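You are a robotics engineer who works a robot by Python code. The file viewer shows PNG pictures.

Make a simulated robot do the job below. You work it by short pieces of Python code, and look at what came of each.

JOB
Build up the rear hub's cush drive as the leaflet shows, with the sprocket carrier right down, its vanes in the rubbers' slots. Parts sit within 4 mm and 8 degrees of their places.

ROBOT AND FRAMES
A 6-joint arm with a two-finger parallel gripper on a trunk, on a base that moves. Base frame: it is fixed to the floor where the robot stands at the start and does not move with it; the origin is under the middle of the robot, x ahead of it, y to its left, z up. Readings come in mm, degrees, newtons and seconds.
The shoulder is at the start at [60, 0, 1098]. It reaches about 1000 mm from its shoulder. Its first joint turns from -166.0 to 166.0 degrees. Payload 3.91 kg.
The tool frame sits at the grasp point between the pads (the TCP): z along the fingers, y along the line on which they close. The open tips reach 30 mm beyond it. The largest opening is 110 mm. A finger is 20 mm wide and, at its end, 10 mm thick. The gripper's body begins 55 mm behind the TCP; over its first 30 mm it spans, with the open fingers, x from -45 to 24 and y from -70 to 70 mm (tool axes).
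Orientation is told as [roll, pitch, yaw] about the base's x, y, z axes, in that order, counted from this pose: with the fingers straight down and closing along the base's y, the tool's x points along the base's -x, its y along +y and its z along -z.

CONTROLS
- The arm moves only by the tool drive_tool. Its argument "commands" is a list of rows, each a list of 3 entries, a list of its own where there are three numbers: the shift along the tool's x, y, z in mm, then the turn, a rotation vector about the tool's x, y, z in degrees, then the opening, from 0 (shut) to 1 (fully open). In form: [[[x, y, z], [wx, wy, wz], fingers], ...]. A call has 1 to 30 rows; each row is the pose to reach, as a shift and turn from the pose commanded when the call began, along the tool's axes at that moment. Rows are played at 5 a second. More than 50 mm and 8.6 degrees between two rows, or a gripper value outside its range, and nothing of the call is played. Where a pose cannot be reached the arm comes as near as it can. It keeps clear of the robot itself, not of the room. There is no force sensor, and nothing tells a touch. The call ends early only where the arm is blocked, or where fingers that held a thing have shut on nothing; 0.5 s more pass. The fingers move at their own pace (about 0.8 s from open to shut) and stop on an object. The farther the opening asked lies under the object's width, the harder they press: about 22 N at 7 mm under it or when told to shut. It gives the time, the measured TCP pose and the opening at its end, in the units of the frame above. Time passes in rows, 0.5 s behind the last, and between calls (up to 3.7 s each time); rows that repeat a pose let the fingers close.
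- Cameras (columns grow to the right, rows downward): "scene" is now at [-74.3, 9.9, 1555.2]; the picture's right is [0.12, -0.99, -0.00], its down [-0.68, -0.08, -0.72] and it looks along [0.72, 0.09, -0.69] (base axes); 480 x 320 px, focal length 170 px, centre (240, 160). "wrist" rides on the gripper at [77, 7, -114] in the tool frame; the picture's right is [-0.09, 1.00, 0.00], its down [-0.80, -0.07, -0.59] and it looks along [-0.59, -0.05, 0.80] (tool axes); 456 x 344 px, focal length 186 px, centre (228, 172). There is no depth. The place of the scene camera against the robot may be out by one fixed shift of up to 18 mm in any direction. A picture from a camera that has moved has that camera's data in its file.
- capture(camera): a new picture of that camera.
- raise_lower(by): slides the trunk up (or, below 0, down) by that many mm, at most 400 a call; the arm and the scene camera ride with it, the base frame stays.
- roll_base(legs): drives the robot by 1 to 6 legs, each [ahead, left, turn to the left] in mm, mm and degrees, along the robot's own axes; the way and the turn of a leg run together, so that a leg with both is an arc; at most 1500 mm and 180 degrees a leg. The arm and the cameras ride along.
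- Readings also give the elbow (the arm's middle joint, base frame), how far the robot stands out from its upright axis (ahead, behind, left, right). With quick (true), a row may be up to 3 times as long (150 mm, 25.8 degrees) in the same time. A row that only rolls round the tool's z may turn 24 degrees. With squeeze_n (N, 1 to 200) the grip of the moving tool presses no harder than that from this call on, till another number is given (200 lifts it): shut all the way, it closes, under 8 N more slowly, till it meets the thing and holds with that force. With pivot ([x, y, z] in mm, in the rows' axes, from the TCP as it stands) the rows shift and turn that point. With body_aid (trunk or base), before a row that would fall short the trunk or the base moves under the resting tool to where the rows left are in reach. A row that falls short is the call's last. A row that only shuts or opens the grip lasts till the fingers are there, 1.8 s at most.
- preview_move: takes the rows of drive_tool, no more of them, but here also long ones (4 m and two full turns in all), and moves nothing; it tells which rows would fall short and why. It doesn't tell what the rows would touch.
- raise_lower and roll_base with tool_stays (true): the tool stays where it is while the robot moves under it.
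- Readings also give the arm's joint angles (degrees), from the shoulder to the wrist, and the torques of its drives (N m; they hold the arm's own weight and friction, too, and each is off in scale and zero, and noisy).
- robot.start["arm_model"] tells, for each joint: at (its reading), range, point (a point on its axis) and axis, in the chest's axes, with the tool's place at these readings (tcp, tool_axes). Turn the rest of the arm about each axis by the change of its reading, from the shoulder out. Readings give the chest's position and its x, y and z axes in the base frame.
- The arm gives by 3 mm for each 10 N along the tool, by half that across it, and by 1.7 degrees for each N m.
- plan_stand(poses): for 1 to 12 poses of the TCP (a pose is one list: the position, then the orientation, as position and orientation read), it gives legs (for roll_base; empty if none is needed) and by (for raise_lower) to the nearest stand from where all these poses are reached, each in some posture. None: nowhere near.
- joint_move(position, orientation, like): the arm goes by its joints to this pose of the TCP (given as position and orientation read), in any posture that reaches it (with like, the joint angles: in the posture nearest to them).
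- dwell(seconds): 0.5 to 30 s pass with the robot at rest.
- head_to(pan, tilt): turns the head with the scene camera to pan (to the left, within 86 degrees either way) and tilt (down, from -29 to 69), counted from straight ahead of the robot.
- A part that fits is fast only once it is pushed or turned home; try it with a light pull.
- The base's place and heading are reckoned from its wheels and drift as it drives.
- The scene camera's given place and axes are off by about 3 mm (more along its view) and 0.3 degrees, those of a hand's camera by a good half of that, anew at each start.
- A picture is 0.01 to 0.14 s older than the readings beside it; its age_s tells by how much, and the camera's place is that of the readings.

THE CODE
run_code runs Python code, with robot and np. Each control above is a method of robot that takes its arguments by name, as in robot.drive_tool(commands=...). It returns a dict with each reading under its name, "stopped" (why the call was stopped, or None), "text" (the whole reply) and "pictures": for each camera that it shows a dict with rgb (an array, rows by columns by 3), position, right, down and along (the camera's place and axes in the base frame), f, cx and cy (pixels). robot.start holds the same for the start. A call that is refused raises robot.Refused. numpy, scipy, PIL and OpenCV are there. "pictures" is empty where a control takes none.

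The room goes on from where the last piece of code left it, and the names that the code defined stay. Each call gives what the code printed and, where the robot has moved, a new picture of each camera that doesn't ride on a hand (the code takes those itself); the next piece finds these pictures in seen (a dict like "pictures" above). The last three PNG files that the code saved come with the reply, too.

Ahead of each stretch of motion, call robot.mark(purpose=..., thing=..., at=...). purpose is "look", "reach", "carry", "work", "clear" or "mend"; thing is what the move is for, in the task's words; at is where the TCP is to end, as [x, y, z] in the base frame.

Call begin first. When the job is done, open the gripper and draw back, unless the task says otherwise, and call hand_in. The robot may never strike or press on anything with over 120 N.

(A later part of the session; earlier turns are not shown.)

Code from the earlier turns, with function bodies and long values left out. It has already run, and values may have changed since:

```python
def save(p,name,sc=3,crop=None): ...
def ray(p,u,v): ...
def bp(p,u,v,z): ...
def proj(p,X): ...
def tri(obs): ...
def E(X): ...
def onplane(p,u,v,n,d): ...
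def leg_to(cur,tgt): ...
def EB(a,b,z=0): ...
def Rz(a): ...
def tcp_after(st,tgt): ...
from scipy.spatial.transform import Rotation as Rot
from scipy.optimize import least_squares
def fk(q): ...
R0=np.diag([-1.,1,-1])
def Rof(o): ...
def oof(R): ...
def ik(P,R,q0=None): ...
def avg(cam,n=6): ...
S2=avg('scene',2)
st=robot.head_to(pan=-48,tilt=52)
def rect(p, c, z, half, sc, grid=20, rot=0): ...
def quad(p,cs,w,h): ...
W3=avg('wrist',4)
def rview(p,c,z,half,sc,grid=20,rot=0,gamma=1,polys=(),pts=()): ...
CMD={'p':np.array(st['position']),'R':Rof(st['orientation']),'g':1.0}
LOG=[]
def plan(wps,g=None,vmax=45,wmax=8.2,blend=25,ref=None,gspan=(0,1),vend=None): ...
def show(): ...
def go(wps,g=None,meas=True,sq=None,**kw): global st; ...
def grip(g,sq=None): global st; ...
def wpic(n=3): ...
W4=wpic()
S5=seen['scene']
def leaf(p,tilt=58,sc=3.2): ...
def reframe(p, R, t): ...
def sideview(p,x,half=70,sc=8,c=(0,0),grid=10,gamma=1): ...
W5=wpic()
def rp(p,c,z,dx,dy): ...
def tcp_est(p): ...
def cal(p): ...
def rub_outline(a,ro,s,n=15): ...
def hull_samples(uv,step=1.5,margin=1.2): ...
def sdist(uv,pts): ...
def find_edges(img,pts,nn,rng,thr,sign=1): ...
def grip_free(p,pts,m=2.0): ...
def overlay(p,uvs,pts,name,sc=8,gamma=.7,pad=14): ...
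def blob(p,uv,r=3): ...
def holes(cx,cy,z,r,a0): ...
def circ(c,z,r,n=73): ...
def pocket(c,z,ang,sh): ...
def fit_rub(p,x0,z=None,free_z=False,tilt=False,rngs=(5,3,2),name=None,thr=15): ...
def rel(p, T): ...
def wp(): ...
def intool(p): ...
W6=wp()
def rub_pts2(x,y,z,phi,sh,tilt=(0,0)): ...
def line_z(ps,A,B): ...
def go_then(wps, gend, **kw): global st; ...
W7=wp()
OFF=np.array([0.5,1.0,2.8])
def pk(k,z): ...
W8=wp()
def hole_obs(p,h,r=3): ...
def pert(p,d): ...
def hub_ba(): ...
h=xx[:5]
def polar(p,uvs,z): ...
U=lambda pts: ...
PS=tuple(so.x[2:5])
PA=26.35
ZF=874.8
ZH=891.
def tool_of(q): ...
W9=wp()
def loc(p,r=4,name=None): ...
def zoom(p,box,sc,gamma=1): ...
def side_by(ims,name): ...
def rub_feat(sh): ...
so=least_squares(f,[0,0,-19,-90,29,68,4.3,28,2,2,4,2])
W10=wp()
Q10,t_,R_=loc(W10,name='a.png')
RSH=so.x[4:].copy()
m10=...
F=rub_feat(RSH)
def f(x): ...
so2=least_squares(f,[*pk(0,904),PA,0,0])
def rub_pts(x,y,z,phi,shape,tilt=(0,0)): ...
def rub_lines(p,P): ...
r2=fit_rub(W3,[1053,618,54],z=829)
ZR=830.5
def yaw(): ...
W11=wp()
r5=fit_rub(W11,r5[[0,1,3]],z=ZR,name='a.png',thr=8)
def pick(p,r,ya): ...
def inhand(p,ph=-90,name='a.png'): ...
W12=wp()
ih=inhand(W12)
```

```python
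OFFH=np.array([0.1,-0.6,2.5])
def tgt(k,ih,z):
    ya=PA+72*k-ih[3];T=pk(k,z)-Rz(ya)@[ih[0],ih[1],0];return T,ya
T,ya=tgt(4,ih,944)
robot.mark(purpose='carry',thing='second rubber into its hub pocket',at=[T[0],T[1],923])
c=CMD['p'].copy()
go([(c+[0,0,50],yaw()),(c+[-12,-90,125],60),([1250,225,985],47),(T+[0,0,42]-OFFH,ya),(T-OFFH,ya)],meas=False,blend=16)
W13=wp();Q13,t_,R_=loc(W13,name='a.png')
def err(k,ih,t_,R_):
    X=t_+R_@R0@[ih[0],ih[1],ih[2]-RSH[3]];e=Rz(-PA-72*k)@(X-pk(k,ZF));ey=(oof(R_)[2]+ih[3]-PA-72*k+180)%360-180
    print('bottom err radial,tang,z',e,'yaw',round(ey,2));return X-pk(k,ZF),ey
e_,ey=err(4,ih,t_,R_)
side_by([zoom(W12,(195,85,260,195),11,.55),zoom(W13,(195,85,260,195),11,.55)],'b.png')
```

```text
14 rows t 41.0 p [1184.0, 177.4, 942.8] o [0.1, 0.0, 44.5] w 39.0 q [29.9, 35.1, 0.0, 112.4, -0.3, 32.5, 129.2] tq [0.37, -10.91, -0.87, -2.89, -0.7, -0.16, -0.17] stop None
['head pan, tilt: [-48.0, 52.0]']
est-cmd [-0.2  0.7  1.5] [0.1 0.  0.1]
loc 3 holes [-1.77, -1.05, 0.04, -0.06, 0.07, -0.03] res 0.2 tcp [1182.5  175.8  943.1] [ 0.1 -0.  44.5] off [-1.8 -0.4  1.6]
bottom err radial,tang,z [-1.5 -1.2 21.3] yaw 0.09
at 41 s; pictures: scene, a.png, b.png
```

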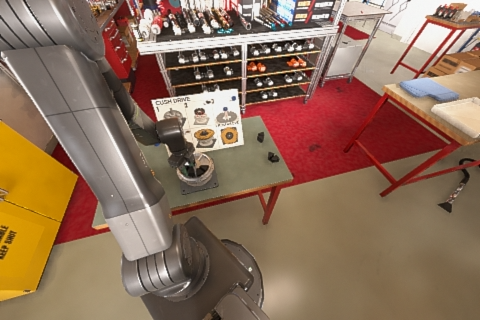

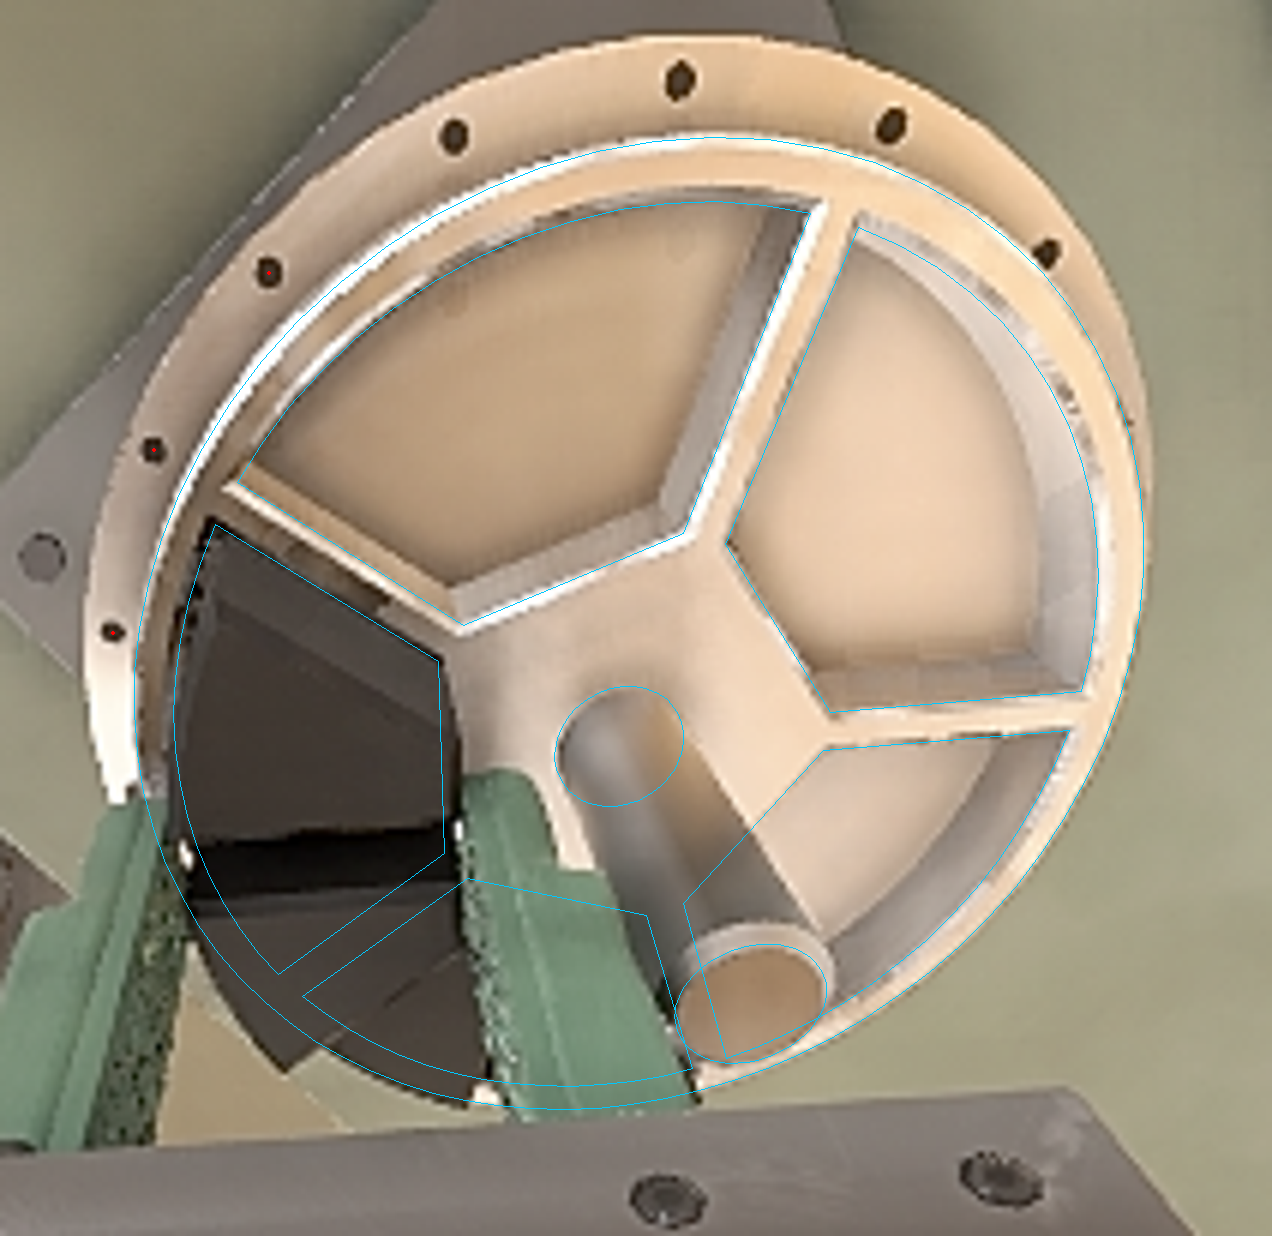

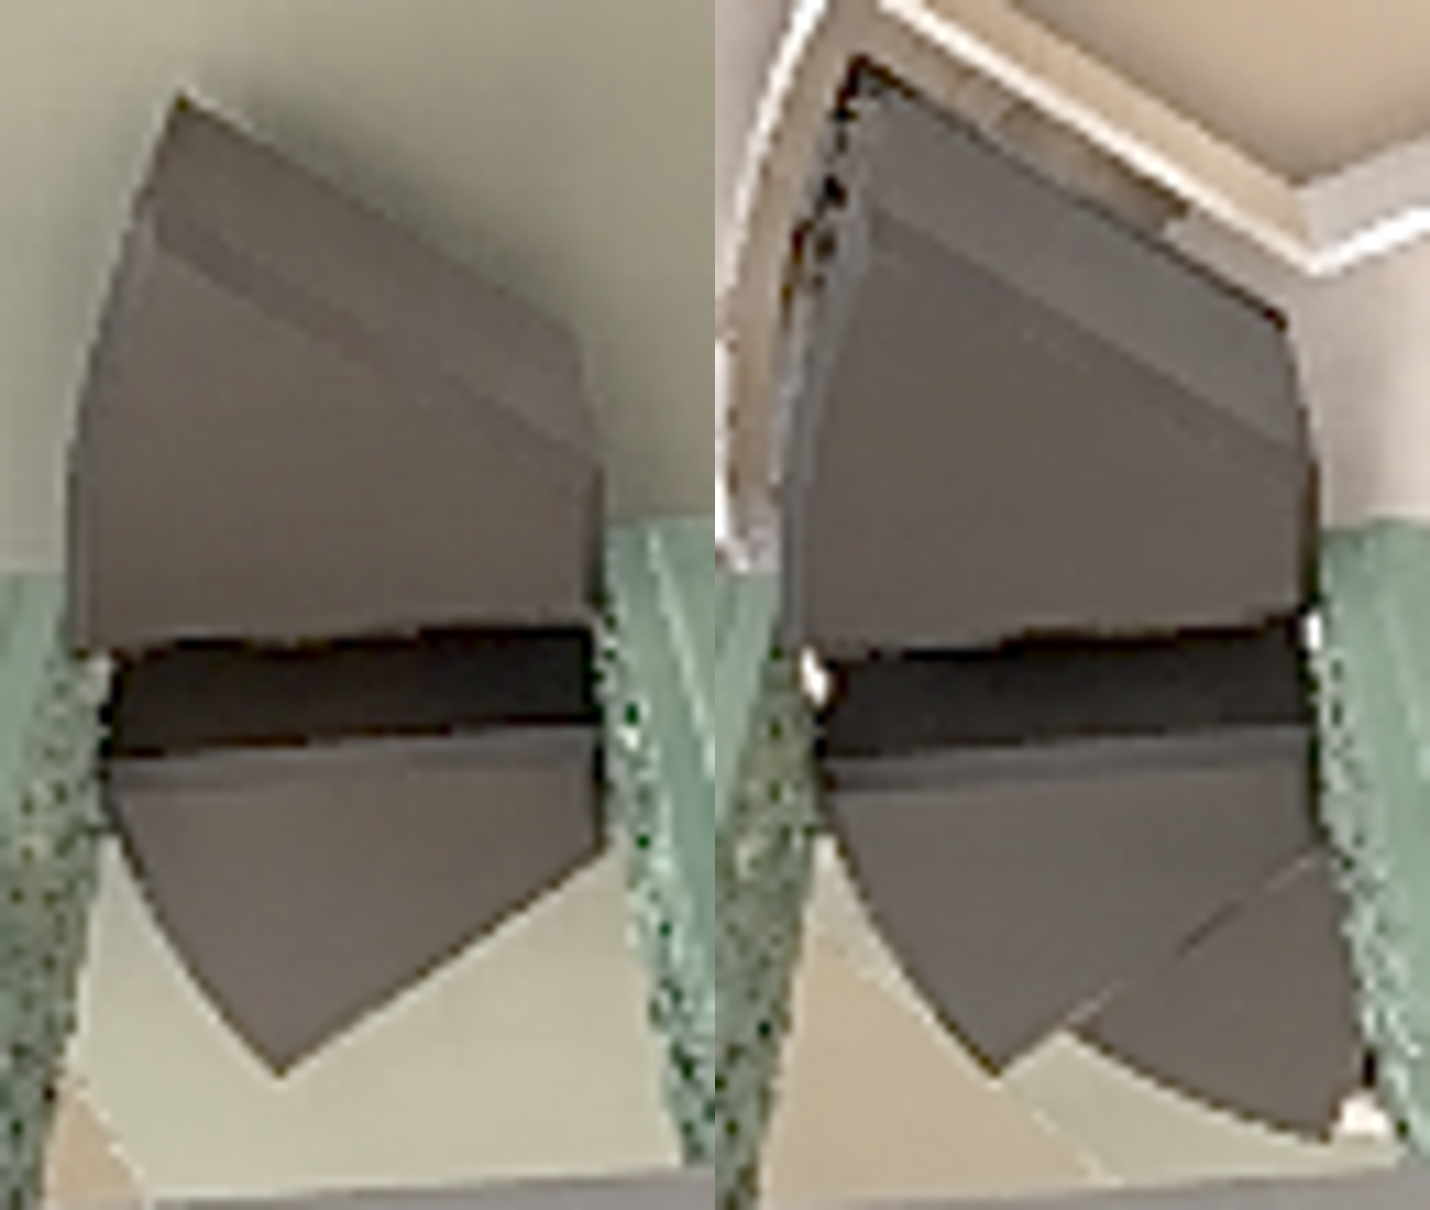

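```python
def loc(p,r=4,name=None,clear=(76.5,22)):
    q=p
    for it,tol in enumerate((6,3,1.5)):
        o=[]
        for k,X in enumerate(holes(*h)):
            uv=proj(q,X);d=q['position']-X;Y=X+d*(clear[1]/d[2])
            if np.hypot(Y[0]-h[0],Y[1]-h[1])<clear[0] or not grip_free(p,uv[None],4)[0]: continue
            b=blob(p,uv,r+1 if it==0 else r)
            if b is not None and np.linalg.norm(b-uv)<tol: o.append((k,b))
        def f(d):
            q=pert(p,d);return np.concatenate([(proj(q,holes(*h)[k])-uv)/.2 for k,uv in o]+[d[:3]/1.3,d[3:]/.15])
        so=least_squares(f,np.zeros(6),loss='soft_l1');q=pert(p,so.x)
    t_,R_=tool_of(q)
    print('loc',len(o),'holes',np.round(so.x,2).tolist(),'res',np.abs(so.fun[:-6]).max().round(1),'tcp',t_,oof(R_),'off',t_-p['cmd'])
    p['holes']=o
    if name: overlay(q,[proj(q,pocket(h,ZH,PA+72*k,PS)) for k in range(5)]+[proj(q,circ(h,ZH,75.7)),proj(q,circ(h,ZH,10)),proj(q,circ(h,959,8))],[b for k,b in o],name,6,gamma=.8,pad=22)
    return q,t_,R_
Q13,t_,R_=loc(W13);e_,ey=err(4,ih,t_,R_)
for p in (W8,W9,W10): loc(p)
```

```text
loc 6 holes [-1.86, -1.12, 0.0, -0.04, 0.04, -0.03] res 0.4 tcp [1182.4  175.8  943.1] [ 0.  -0.1 44.5] off [-1.8 -0.5  1.6]
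bottom err radial,tang,z [-1.5 -1.2 21.3] yaw 0.09
loc 6 holes [0.27, -0.52, 0.26, -0.03, -0.01, -0.01] res 0.4 tcp [1192.   228.4  975. ] [  0.1  -0.2 116.4] off [-0.4 -0.7  2.8]
loc 7 holes [0.27, -0.1, 0.14, 0.05, -0.04, -0.08] res 0.7 tcp [1194.7  228.8  927.7] [ -0.2   0.3 116.3] off [ 1.4 -2.6  8.5]
loc 6 holes [0.04, -0.71, 0.72, -0.02, -0.0, -0.08] res 4.2 tcp [1193.8  230.8  924.1] [ -0.1   0.2 116.3] off [ 0.5 -0.6  2.9]
at 41 s; pictures: none, as the robot has not moved
```

```python
def rows_abs(pts,sq=None):
    global st
    p0,Rr=CMD['p'],CMD['R'];rows=[]
    for P,ya,g in pts:
        R=Rof([0,0,ya]) if np.isscalar(ya) else Rof(ya)
        rows.append([(Rr.T@(np.array(P)-p0)).tolist(),np.degrees(Rot.from_matrix(Rr.T@R).as_rotvec()).tolist(),float(g)])
    st=robot.drive_tool(commands=rows,**({} if sq is None else {'squeeze_n':sq}))
    CMD.update(p=np.array(P,float),R=R,g=g);LOG.append((dict(CMD),{k:v for k,v in st.items() if k!='pictures'}));show()
def insert(e_,ey):
    c=CMD['p']-[e_[0],e_[1],0];ya=yaw()-ey;D=e_[2]-0.5
    rows_abs([(c-[0,0,d],ya,0) for d in (1,3,6,10.5,(D+10.5)/2+.5,D)])
insert(e_,ey)
W14=wp();Q14,t_,R_=loc(W14);e_,ey=err(4,ih,t_,R_)
side_by([zoom(W13,(195,85,260,195),11,.55),zoom(W14,(195,85,260,195),11,.55)],'b.png')
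```

```text
t 42.5 p [1186.9, 175.0, 924.5] o [-0.2, 0.4, 44.4] w 39.2 q [30.1, 37.6, 0.0, 113.0, 0.8, 29.3, 128.1] tq [1.71, -7.39, -0.58, -1.26, -0.8, 0.17, -0.14] stop None
est-cmd [ 0.1 -1.   4.6] [-0.2  0.4  0.1]
loc 6 holes [-1.06, -0.04, 0.07, -0.0, 0.01, 0.05] res 0.6 tcp [1185.1  174.9  925.3] [-0.3  0.5 44.5] off [-1.1 -1.2  4.6]
bottom err radial,tang,z [ 1.3 -0.4  3.5] yaw 0.09
at 42 s; pictures: scene, b.png
```

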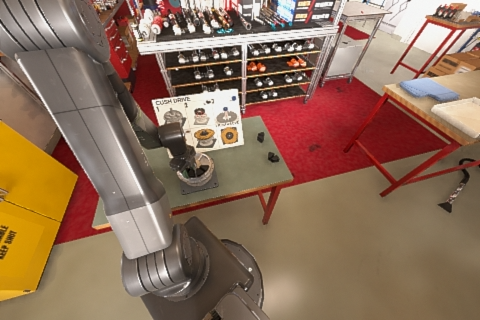

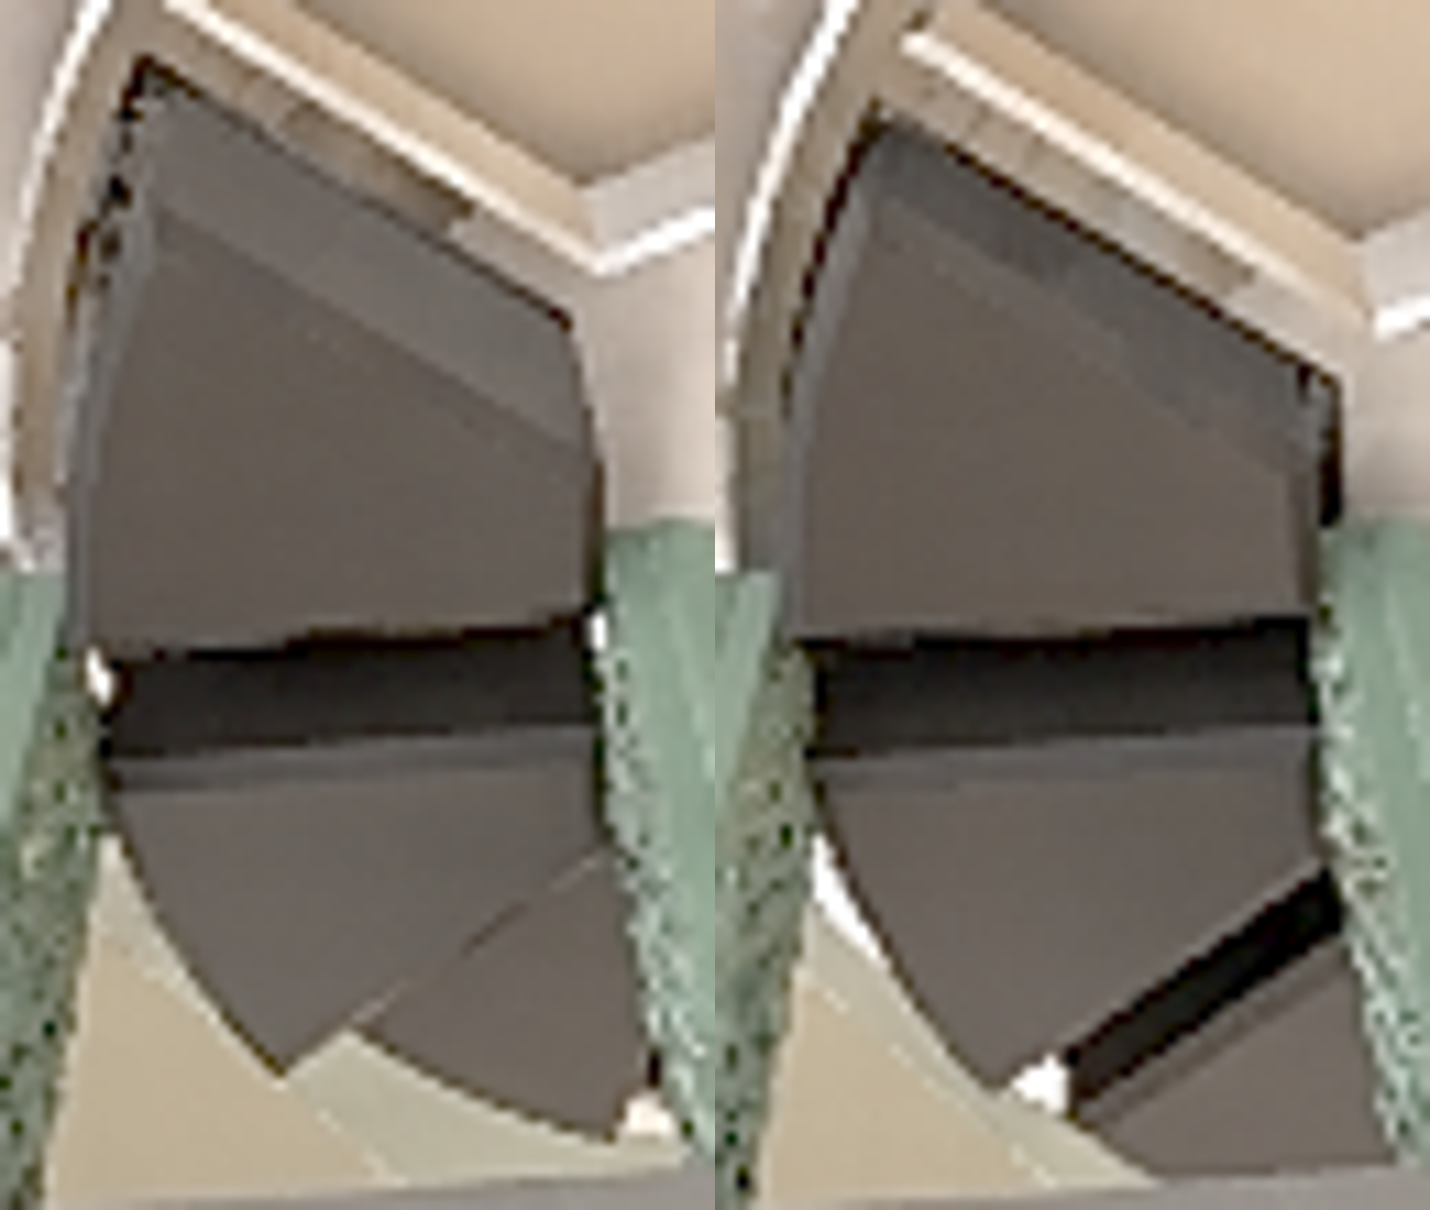

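```python
def release(k,thing,up=34):
    robot.mark(purpose='clear',thing=thing,at=pk(k,924+up).tolist())
    global st
    st=robot.drive_tool(commands=[[[0,0,0],[0,0,0],.42]]+[[[0,0,-up*f_],[0,0,0],.42] for f_ in (.25,.7,1)])
    CMD['p']=CMD['p']+[0,0,up];CMD['g']=.42;show()
release(4,'second rubber')
W15=wp();Q15,t_,R_=loc(W15)
def top_lines(q,k,z):
    a,ro,s,hh,c,cv,sw,sc_=RSH;oc=rub_outline(a+c,ro-c,s+c);oc=np.r_[oc,oc[:1]];R=Rz(PA+72*k);F=rub_feat(RSH)
    return [proj(q,np.c_[oc,np.zeros(len(oc))]@R.T+pk(k,z))]+[proj(q,np.array([F['s'+n+'i'],F['s'+n+'o']])@R.T+pk(k,z)) for n in 'nf']
lo,sc=overlay(Q15,top_lines(Q15,4,903.6)+top_lines(Q15,0,903.6),[],'a.png',10,gamma=.55,pad=12);print(lo,sc)
```

```text
t 44.2 p [1187.6, 177.2, 955.3] o [-0.1, -0.1, 44.4] w 45.9 q [30.0, 33.0, 0.0, 112.5, -0.1, 34.5, 129.0] tq [-0.31, -9.36, -0.33, -3.75, -0.66, -0.23, -0.15] stop None
est-cmd [0.8 0.6 1.2] [-0.1 -0.1  0.1]
loc 7 holes [-0.46, -0.43, 0.8, -0.02, 0.02, 0.01] res 1.2 tcp [1185.9  176.3  956.4] [ 0.1  0.1 44.4] off [-0.3  0.2  1.7]
[195  80] 10
at 44 s; pictures: scene, a.png
```

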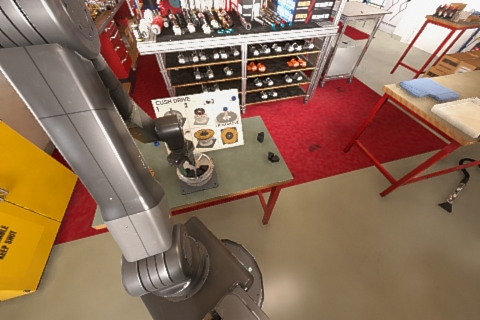

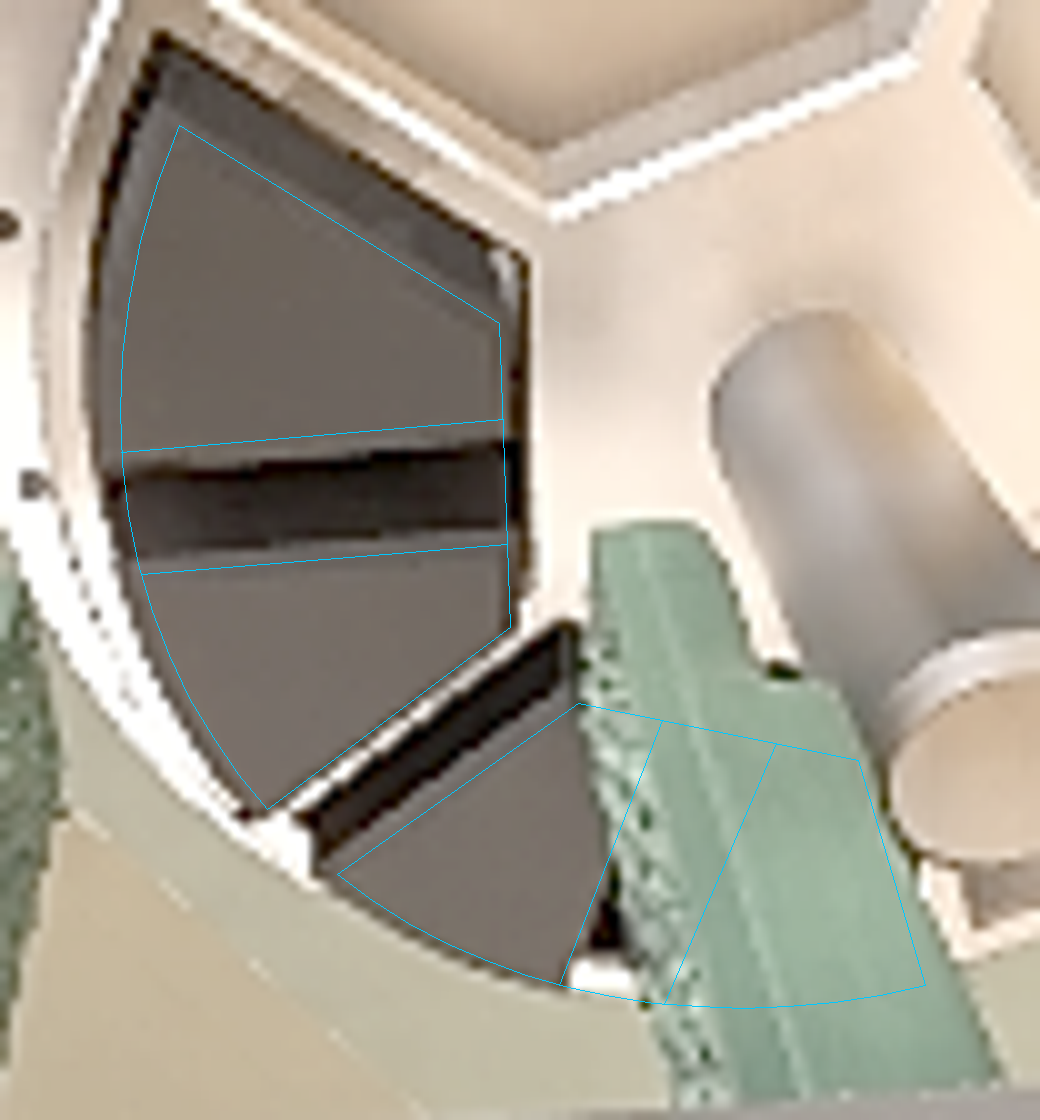

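```python
OFF=np.array([0.5,-0.3,2.0])
robot.mark(purpose='reach',thing='third rubber',at=[r2[0],r2[1],849])
go([([1228,222,972],52),([1165,500,955],115),(np.array([r2[0]+15,r2[1]-8,920])-OFF,r2[3]+88),(np.array([r2[0],r2[1],888])-OFF,r2[3]+90)],g=.55,gspan=(.35,1),meas=False,blend=20)
W16=wp();r2=fit_rub(W16,r2[[0,1,3]],z=ZR,name='a.png',thr=8);fit_rub(W16,r2[[0,1,3]],z=ZR,free_z=True,thr=8);save(W16,'w.png',2)
Sx=robot.capture(camera='scene')['pictures']['scene'];save(Sx,'s.png',8,(170,50,310,190))
```

```text
16 rows t 47.8 p [1052.8, 622.0, 889.4] o [-0.2, -0.1, 144.1] w 60.3 q [67.1, 74.6, 0.0, 34.4, -0.2, 70.6, -7.8] tq [0.46, -22.02, -0.96, -6.94, -1.1, -0.17, -0.18] stop None
['head pan, tilt: [-48.0, 52.0]']
est-cmd [2.6 1.2 3.2] [-0.2 -0.1  0.1]
rub [1050.8  623.   830.5   53.2   -0.     0. ] 114 0.35
rub [1051.3  622.6  832.2   53.3   -0.     0. ] 113 0.28
at 48 s; pictures: scene, a.png, w.png, s.png
```

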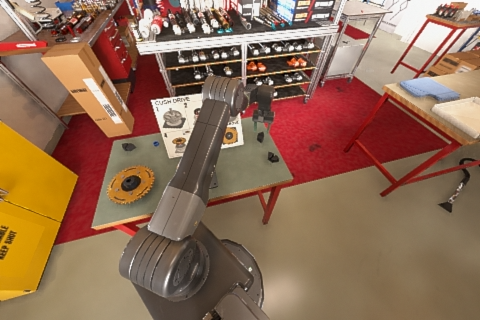

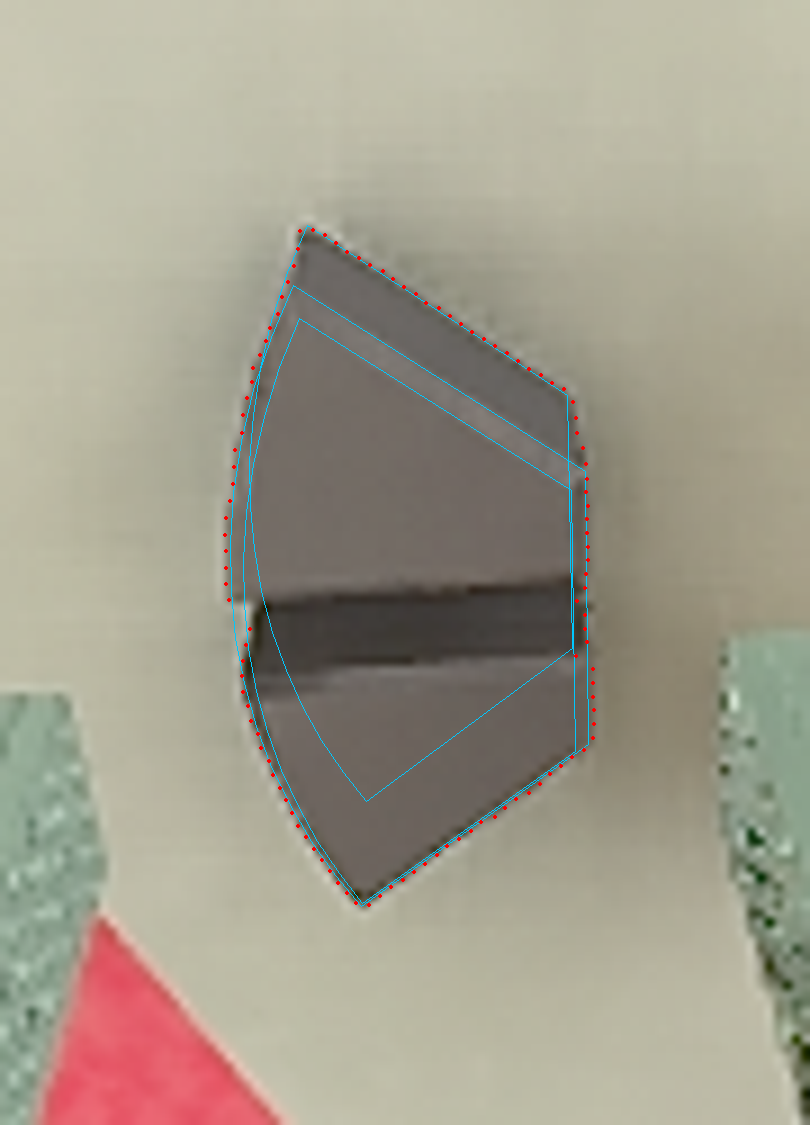

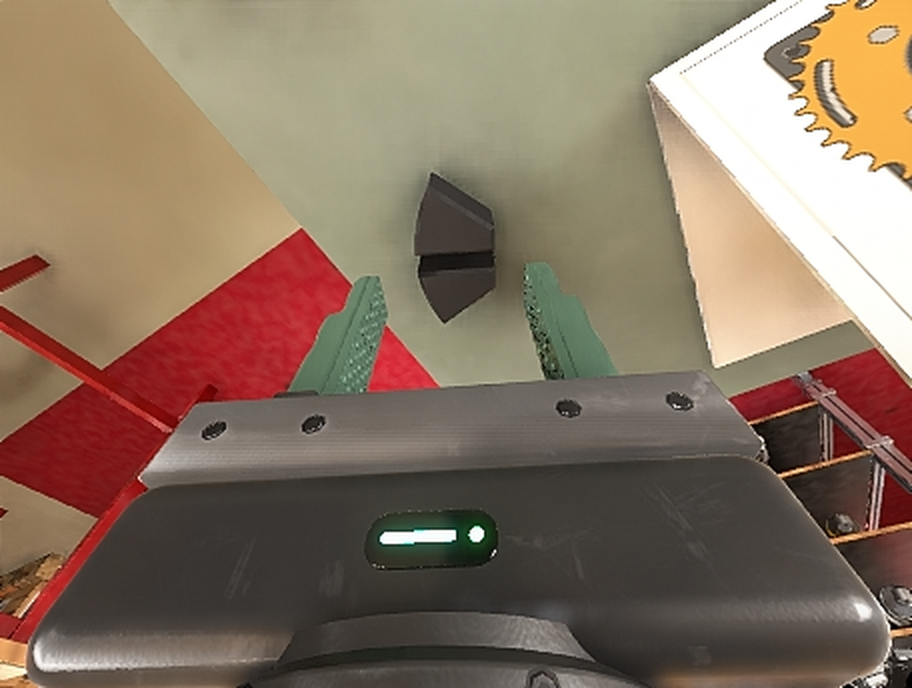

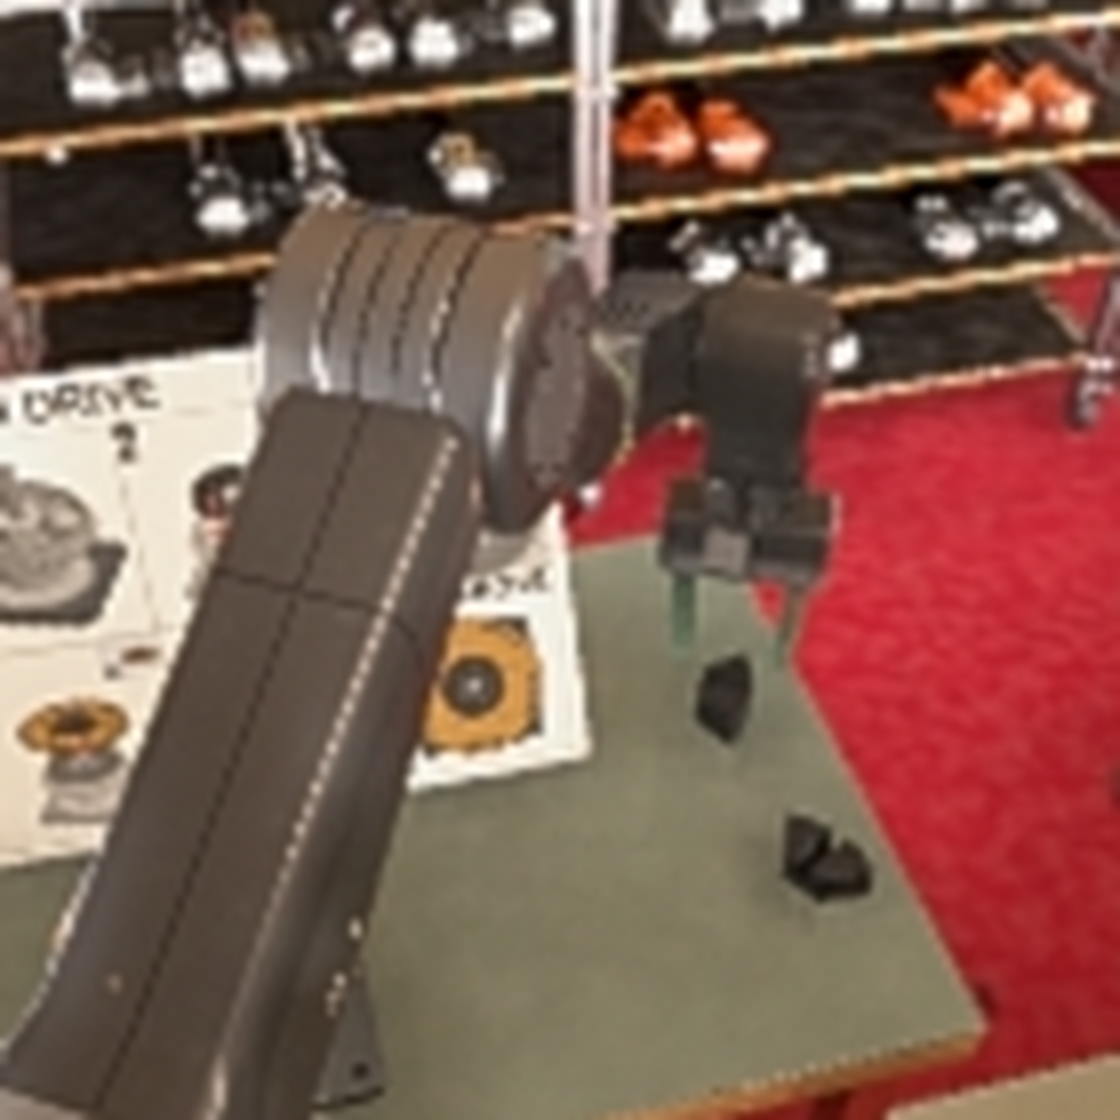

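```python
pick(W16,r2,r2[3]+90)
W17=wp();ih=inhand(W17)
assert 38<st['width']<40.5 and abs(ih[0])<4
T,ya=tgt(1,ih,947)
robot.mark(purpose='carry',thing='third rubber into its hub pocket',at=[T[0],T[1],925])
c=CMD['p'].copy()
go([(c+[0,0,40],yaw()),(c+[75,-70,110],153),([1150,400,988],176),(T+[0,0,42]-OFFH,ya),(T-OFFH,ya)],meas=False,blend=16)
W18=wp();Q18,t_,R_=loc(W18,name='a.png');e_,ey=err(1,ih,t_,R_)
side_by([zoom(W17,(195,85,260,195),11,.55),zoom(W18,(195,85,260,195),11,.55)],'b.png')
```

```text
5 rows t 50.1 p [1049.0, 623.6, 848.6] o [-0.1, -0.3, 142.9] w 39.2 q [67.0, 78.5, 0.0, 32.8, -0.1, 68.3, -6.6] tq [0.09, -22.34, -0.28, -6.67, -1.07, -0.06, -0.24] stop None
est-cmd [0.1 1.7 1.9] [-0.1 -0.3 -0.3]
rub [ -2.4  -0.2 -17.9 -89.7   0.   -0. ] 96 0.18
rub [ -2.1  -0.2 -18.7 -89.7   0.   -0. ] 95 0.18
13 rows t 53.2 p [1141.5, 259.3, 947.5] o [-0.2, 0.0, -172.1] w 39.2 q [40.1, 39.6, 0.0, 100.4, -0.3, 40.0, -24.4] tq [-0.68, -12.72, -0.62, -4.24, -0.94, -0.27, -0.09] stop None
['head pan, tilt: [-48.0, 52.0]']
est-cmd [0.9 1.3 3.7] [-0.2  0.  -0.1]
loc 6 holes [-0.38, 0.52, 0.46, 0.01, 0.01, 0.01] res 0.6 tcp [1141.1  259.1  948.4] [  -0.2    0.2 -172.1] off [0.9 1.8 3.9]
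bottom err radial,tang,z [ 2.4 -1.2 26.1] yaw -0.13
at 53 s; pictures: scene, a.png, b.png
```

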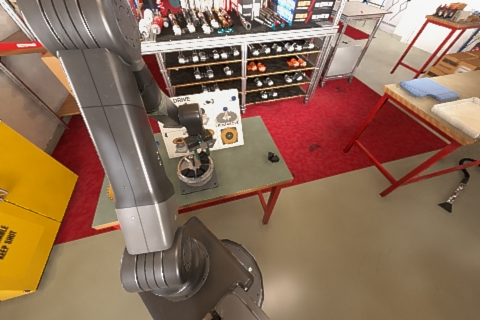

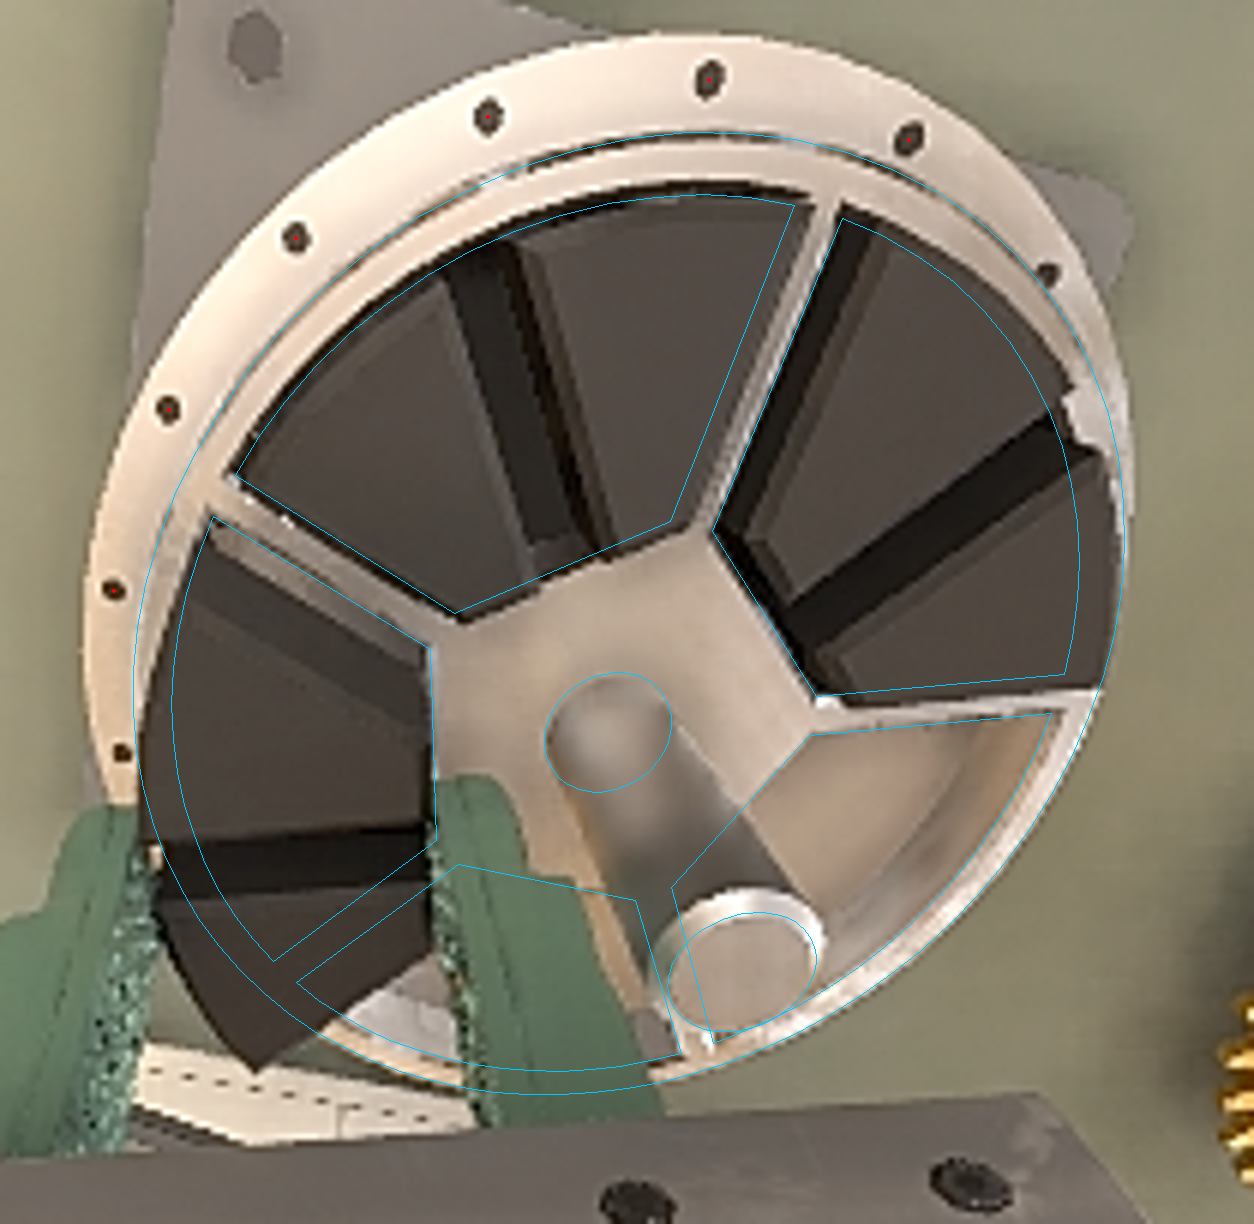

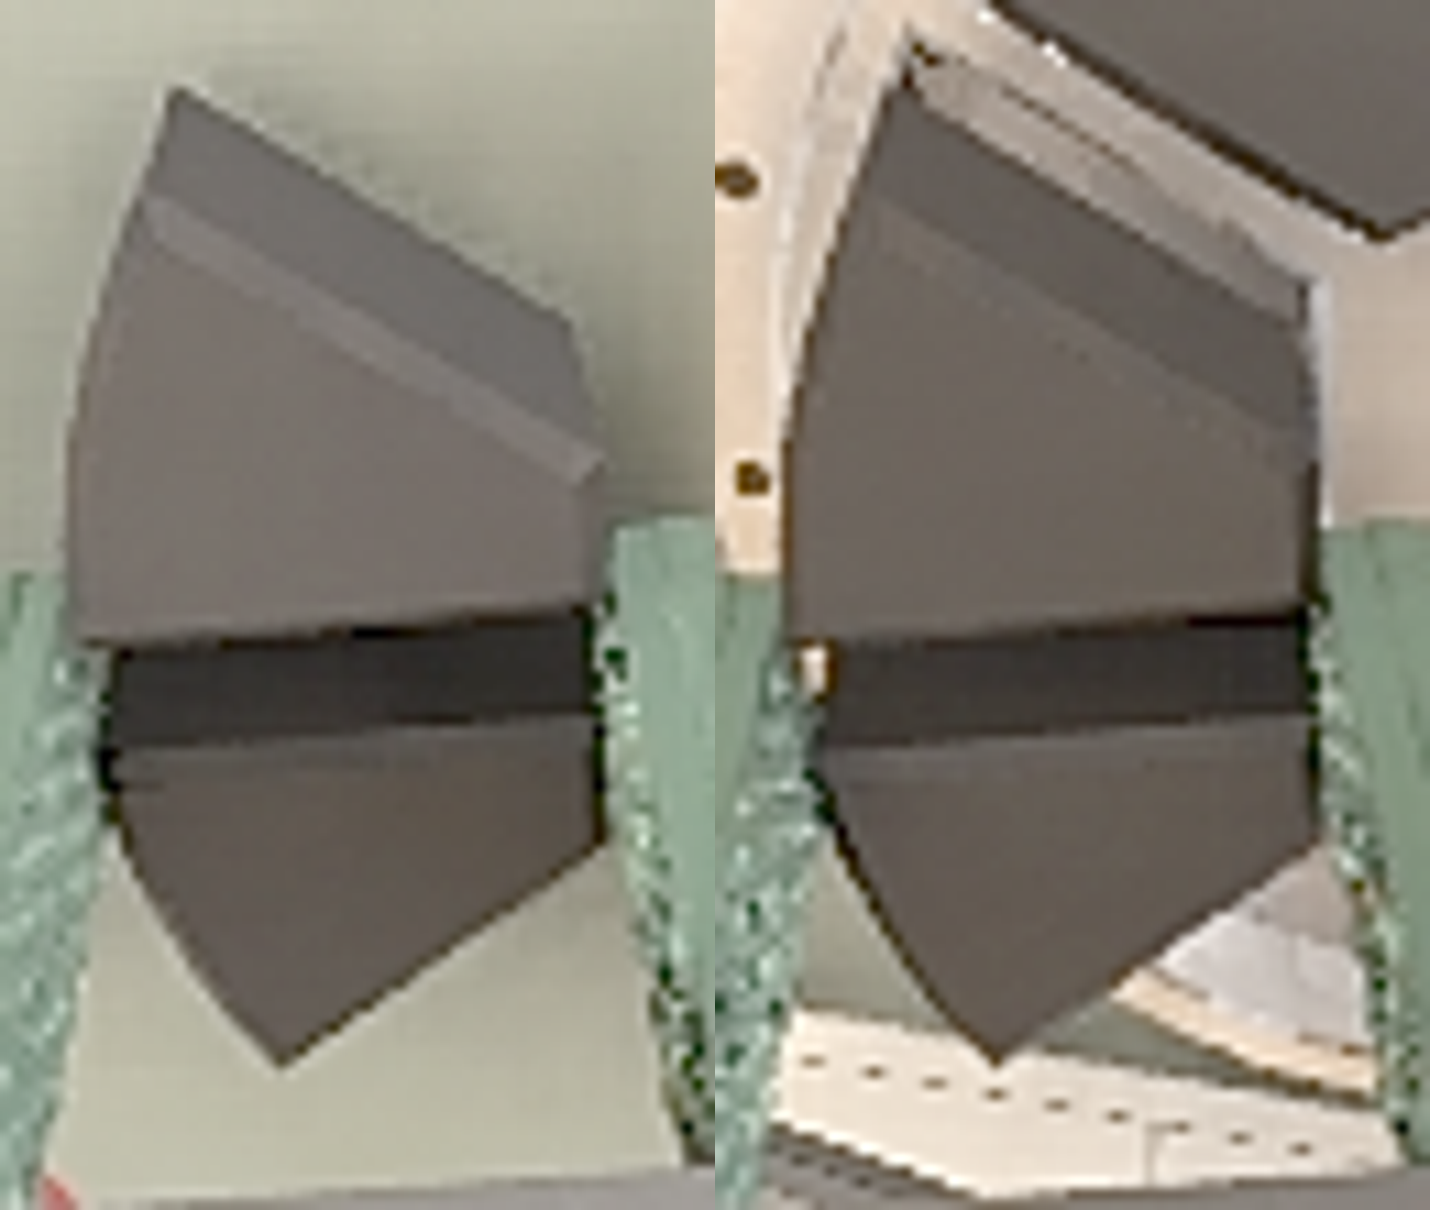

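```python
def insert(e_,ey,k,bias=-.3,left=1.5):
    c=CMD['p']-[e_[0],e_[1],0]+Rz(yaw())@[bias,0,0];ya=yaw()-ey;D=e_[2]-left;a=max(e_[2]-20,1)
    rows_abs([(c-[0,0,d],ya,0) for d in (a*.5,a+1,a+4,a+8,(D+a+8)/2+.5,D)])
insert(e_-[0,.3,0],ey,1)
W19=wp();Q19,t_,R_=loc(W19);e_,ey=err(1,ih,t_,R_)
side_by([zoom(W18,(195,85,260,195),11,.55),zoom(W19,(195,85,260,195),11,.55)],'b.png')
```

```text
t 54.6 p [1139.3, 257.6, 923.2] o [-0.2, 0.0, -172.1] w 39.2 q [39.9, 42.8, 0.0, 100.6, -0.3, 36.6, -24.3] tq [0.18, -9.83, -0.66, -3.33, -0.61, -0.51, 0.01] stop None
est-cmd [-0.7  2.3  3.4] [-0.2  0.  -0.3]
loc 6 holes [0.79, 0.72, 2.4, 0.03, -0.02, 0.0] res 0.5 tcp [1139.9  257.8  925.6] [  -0.1    0.1 -172. ] off [0.3 2.8 5.7]
bottom err radial,tang,z [1.3 0.1 3.2] yaw -0.06
at 55 s; pictures: scene, b.png
```

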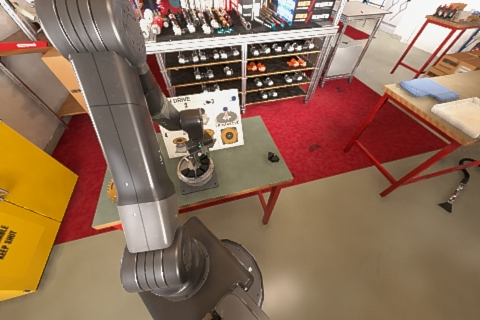

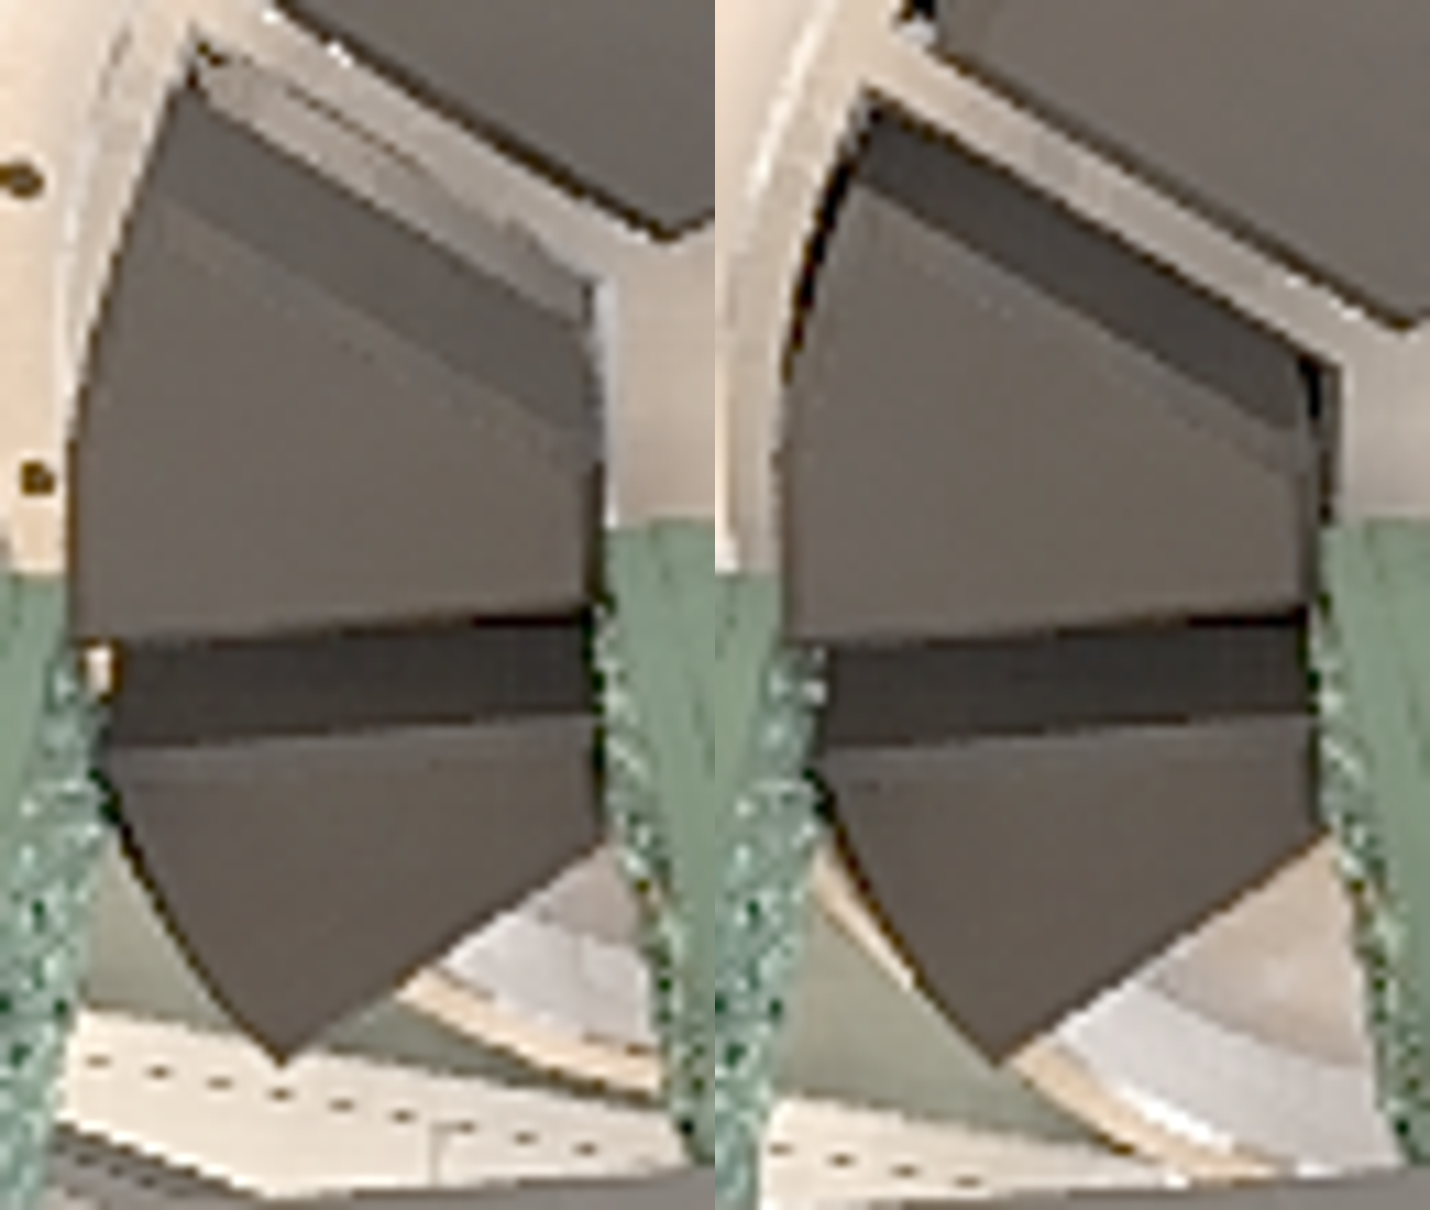

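```python
robot.mark(purpose='clear',thing='third rubber',at=pk(1,958).tolist())
grip(.42)
W20=wp();Q20,t_,R_=loc(W20)
side_by([rview(q,pk(1,0),905,45,8,grid=10,rot=PA+72,gamma=.55) for q in (Q19,Q20)],'a.png')
go([(CMD['p']+[0,0,34],yaw())],meas=False)
rview(S5x:=Sx,[800,-90],829,70,6,gamma=.6).save('b.png')
rview(S2,[800,-90],829,70,6,gamma=.6).save('c.png')
```

```text
t 55.5 p [1139.1, 258.1, 922.6] o [0.0, 0.0, -172.0] w 47.6 q [40.1, 42.9, 0.0, 100.3, 0.0, 36.8, -24.8] tq [-0.46, -10.08, -0.43, -3.05, -0.38, -0.39, -0.15] stop None
est-cmd [-1.4  3.4  2.8] [ 0.   0.  -0.2]
loc 6 holes [1.04, 0.95, 1.43, 0.02, -0.03, 0.01] res 0.3 tcp [1139.4  259.3  924. ] [   0.1    0.1 -172. ] off [-0.2  4.2  4.1]
3 rows t 56.5 p [1137.6, 256.3, 953.8] o [-0.3, 0.1, -172.1] w 46.1 q [39.7, 38.8, 0.0, 100.0, -0.3, 41.1, -24.1] tq [-0.19, -11.93, -0.57, -4.53, -0.74, -0.08, -0.19] stop None
['head pan, tilt: [-48.0, 52.0]']
at 57 s; pictures: scene, a.png, b.png, c.png
```

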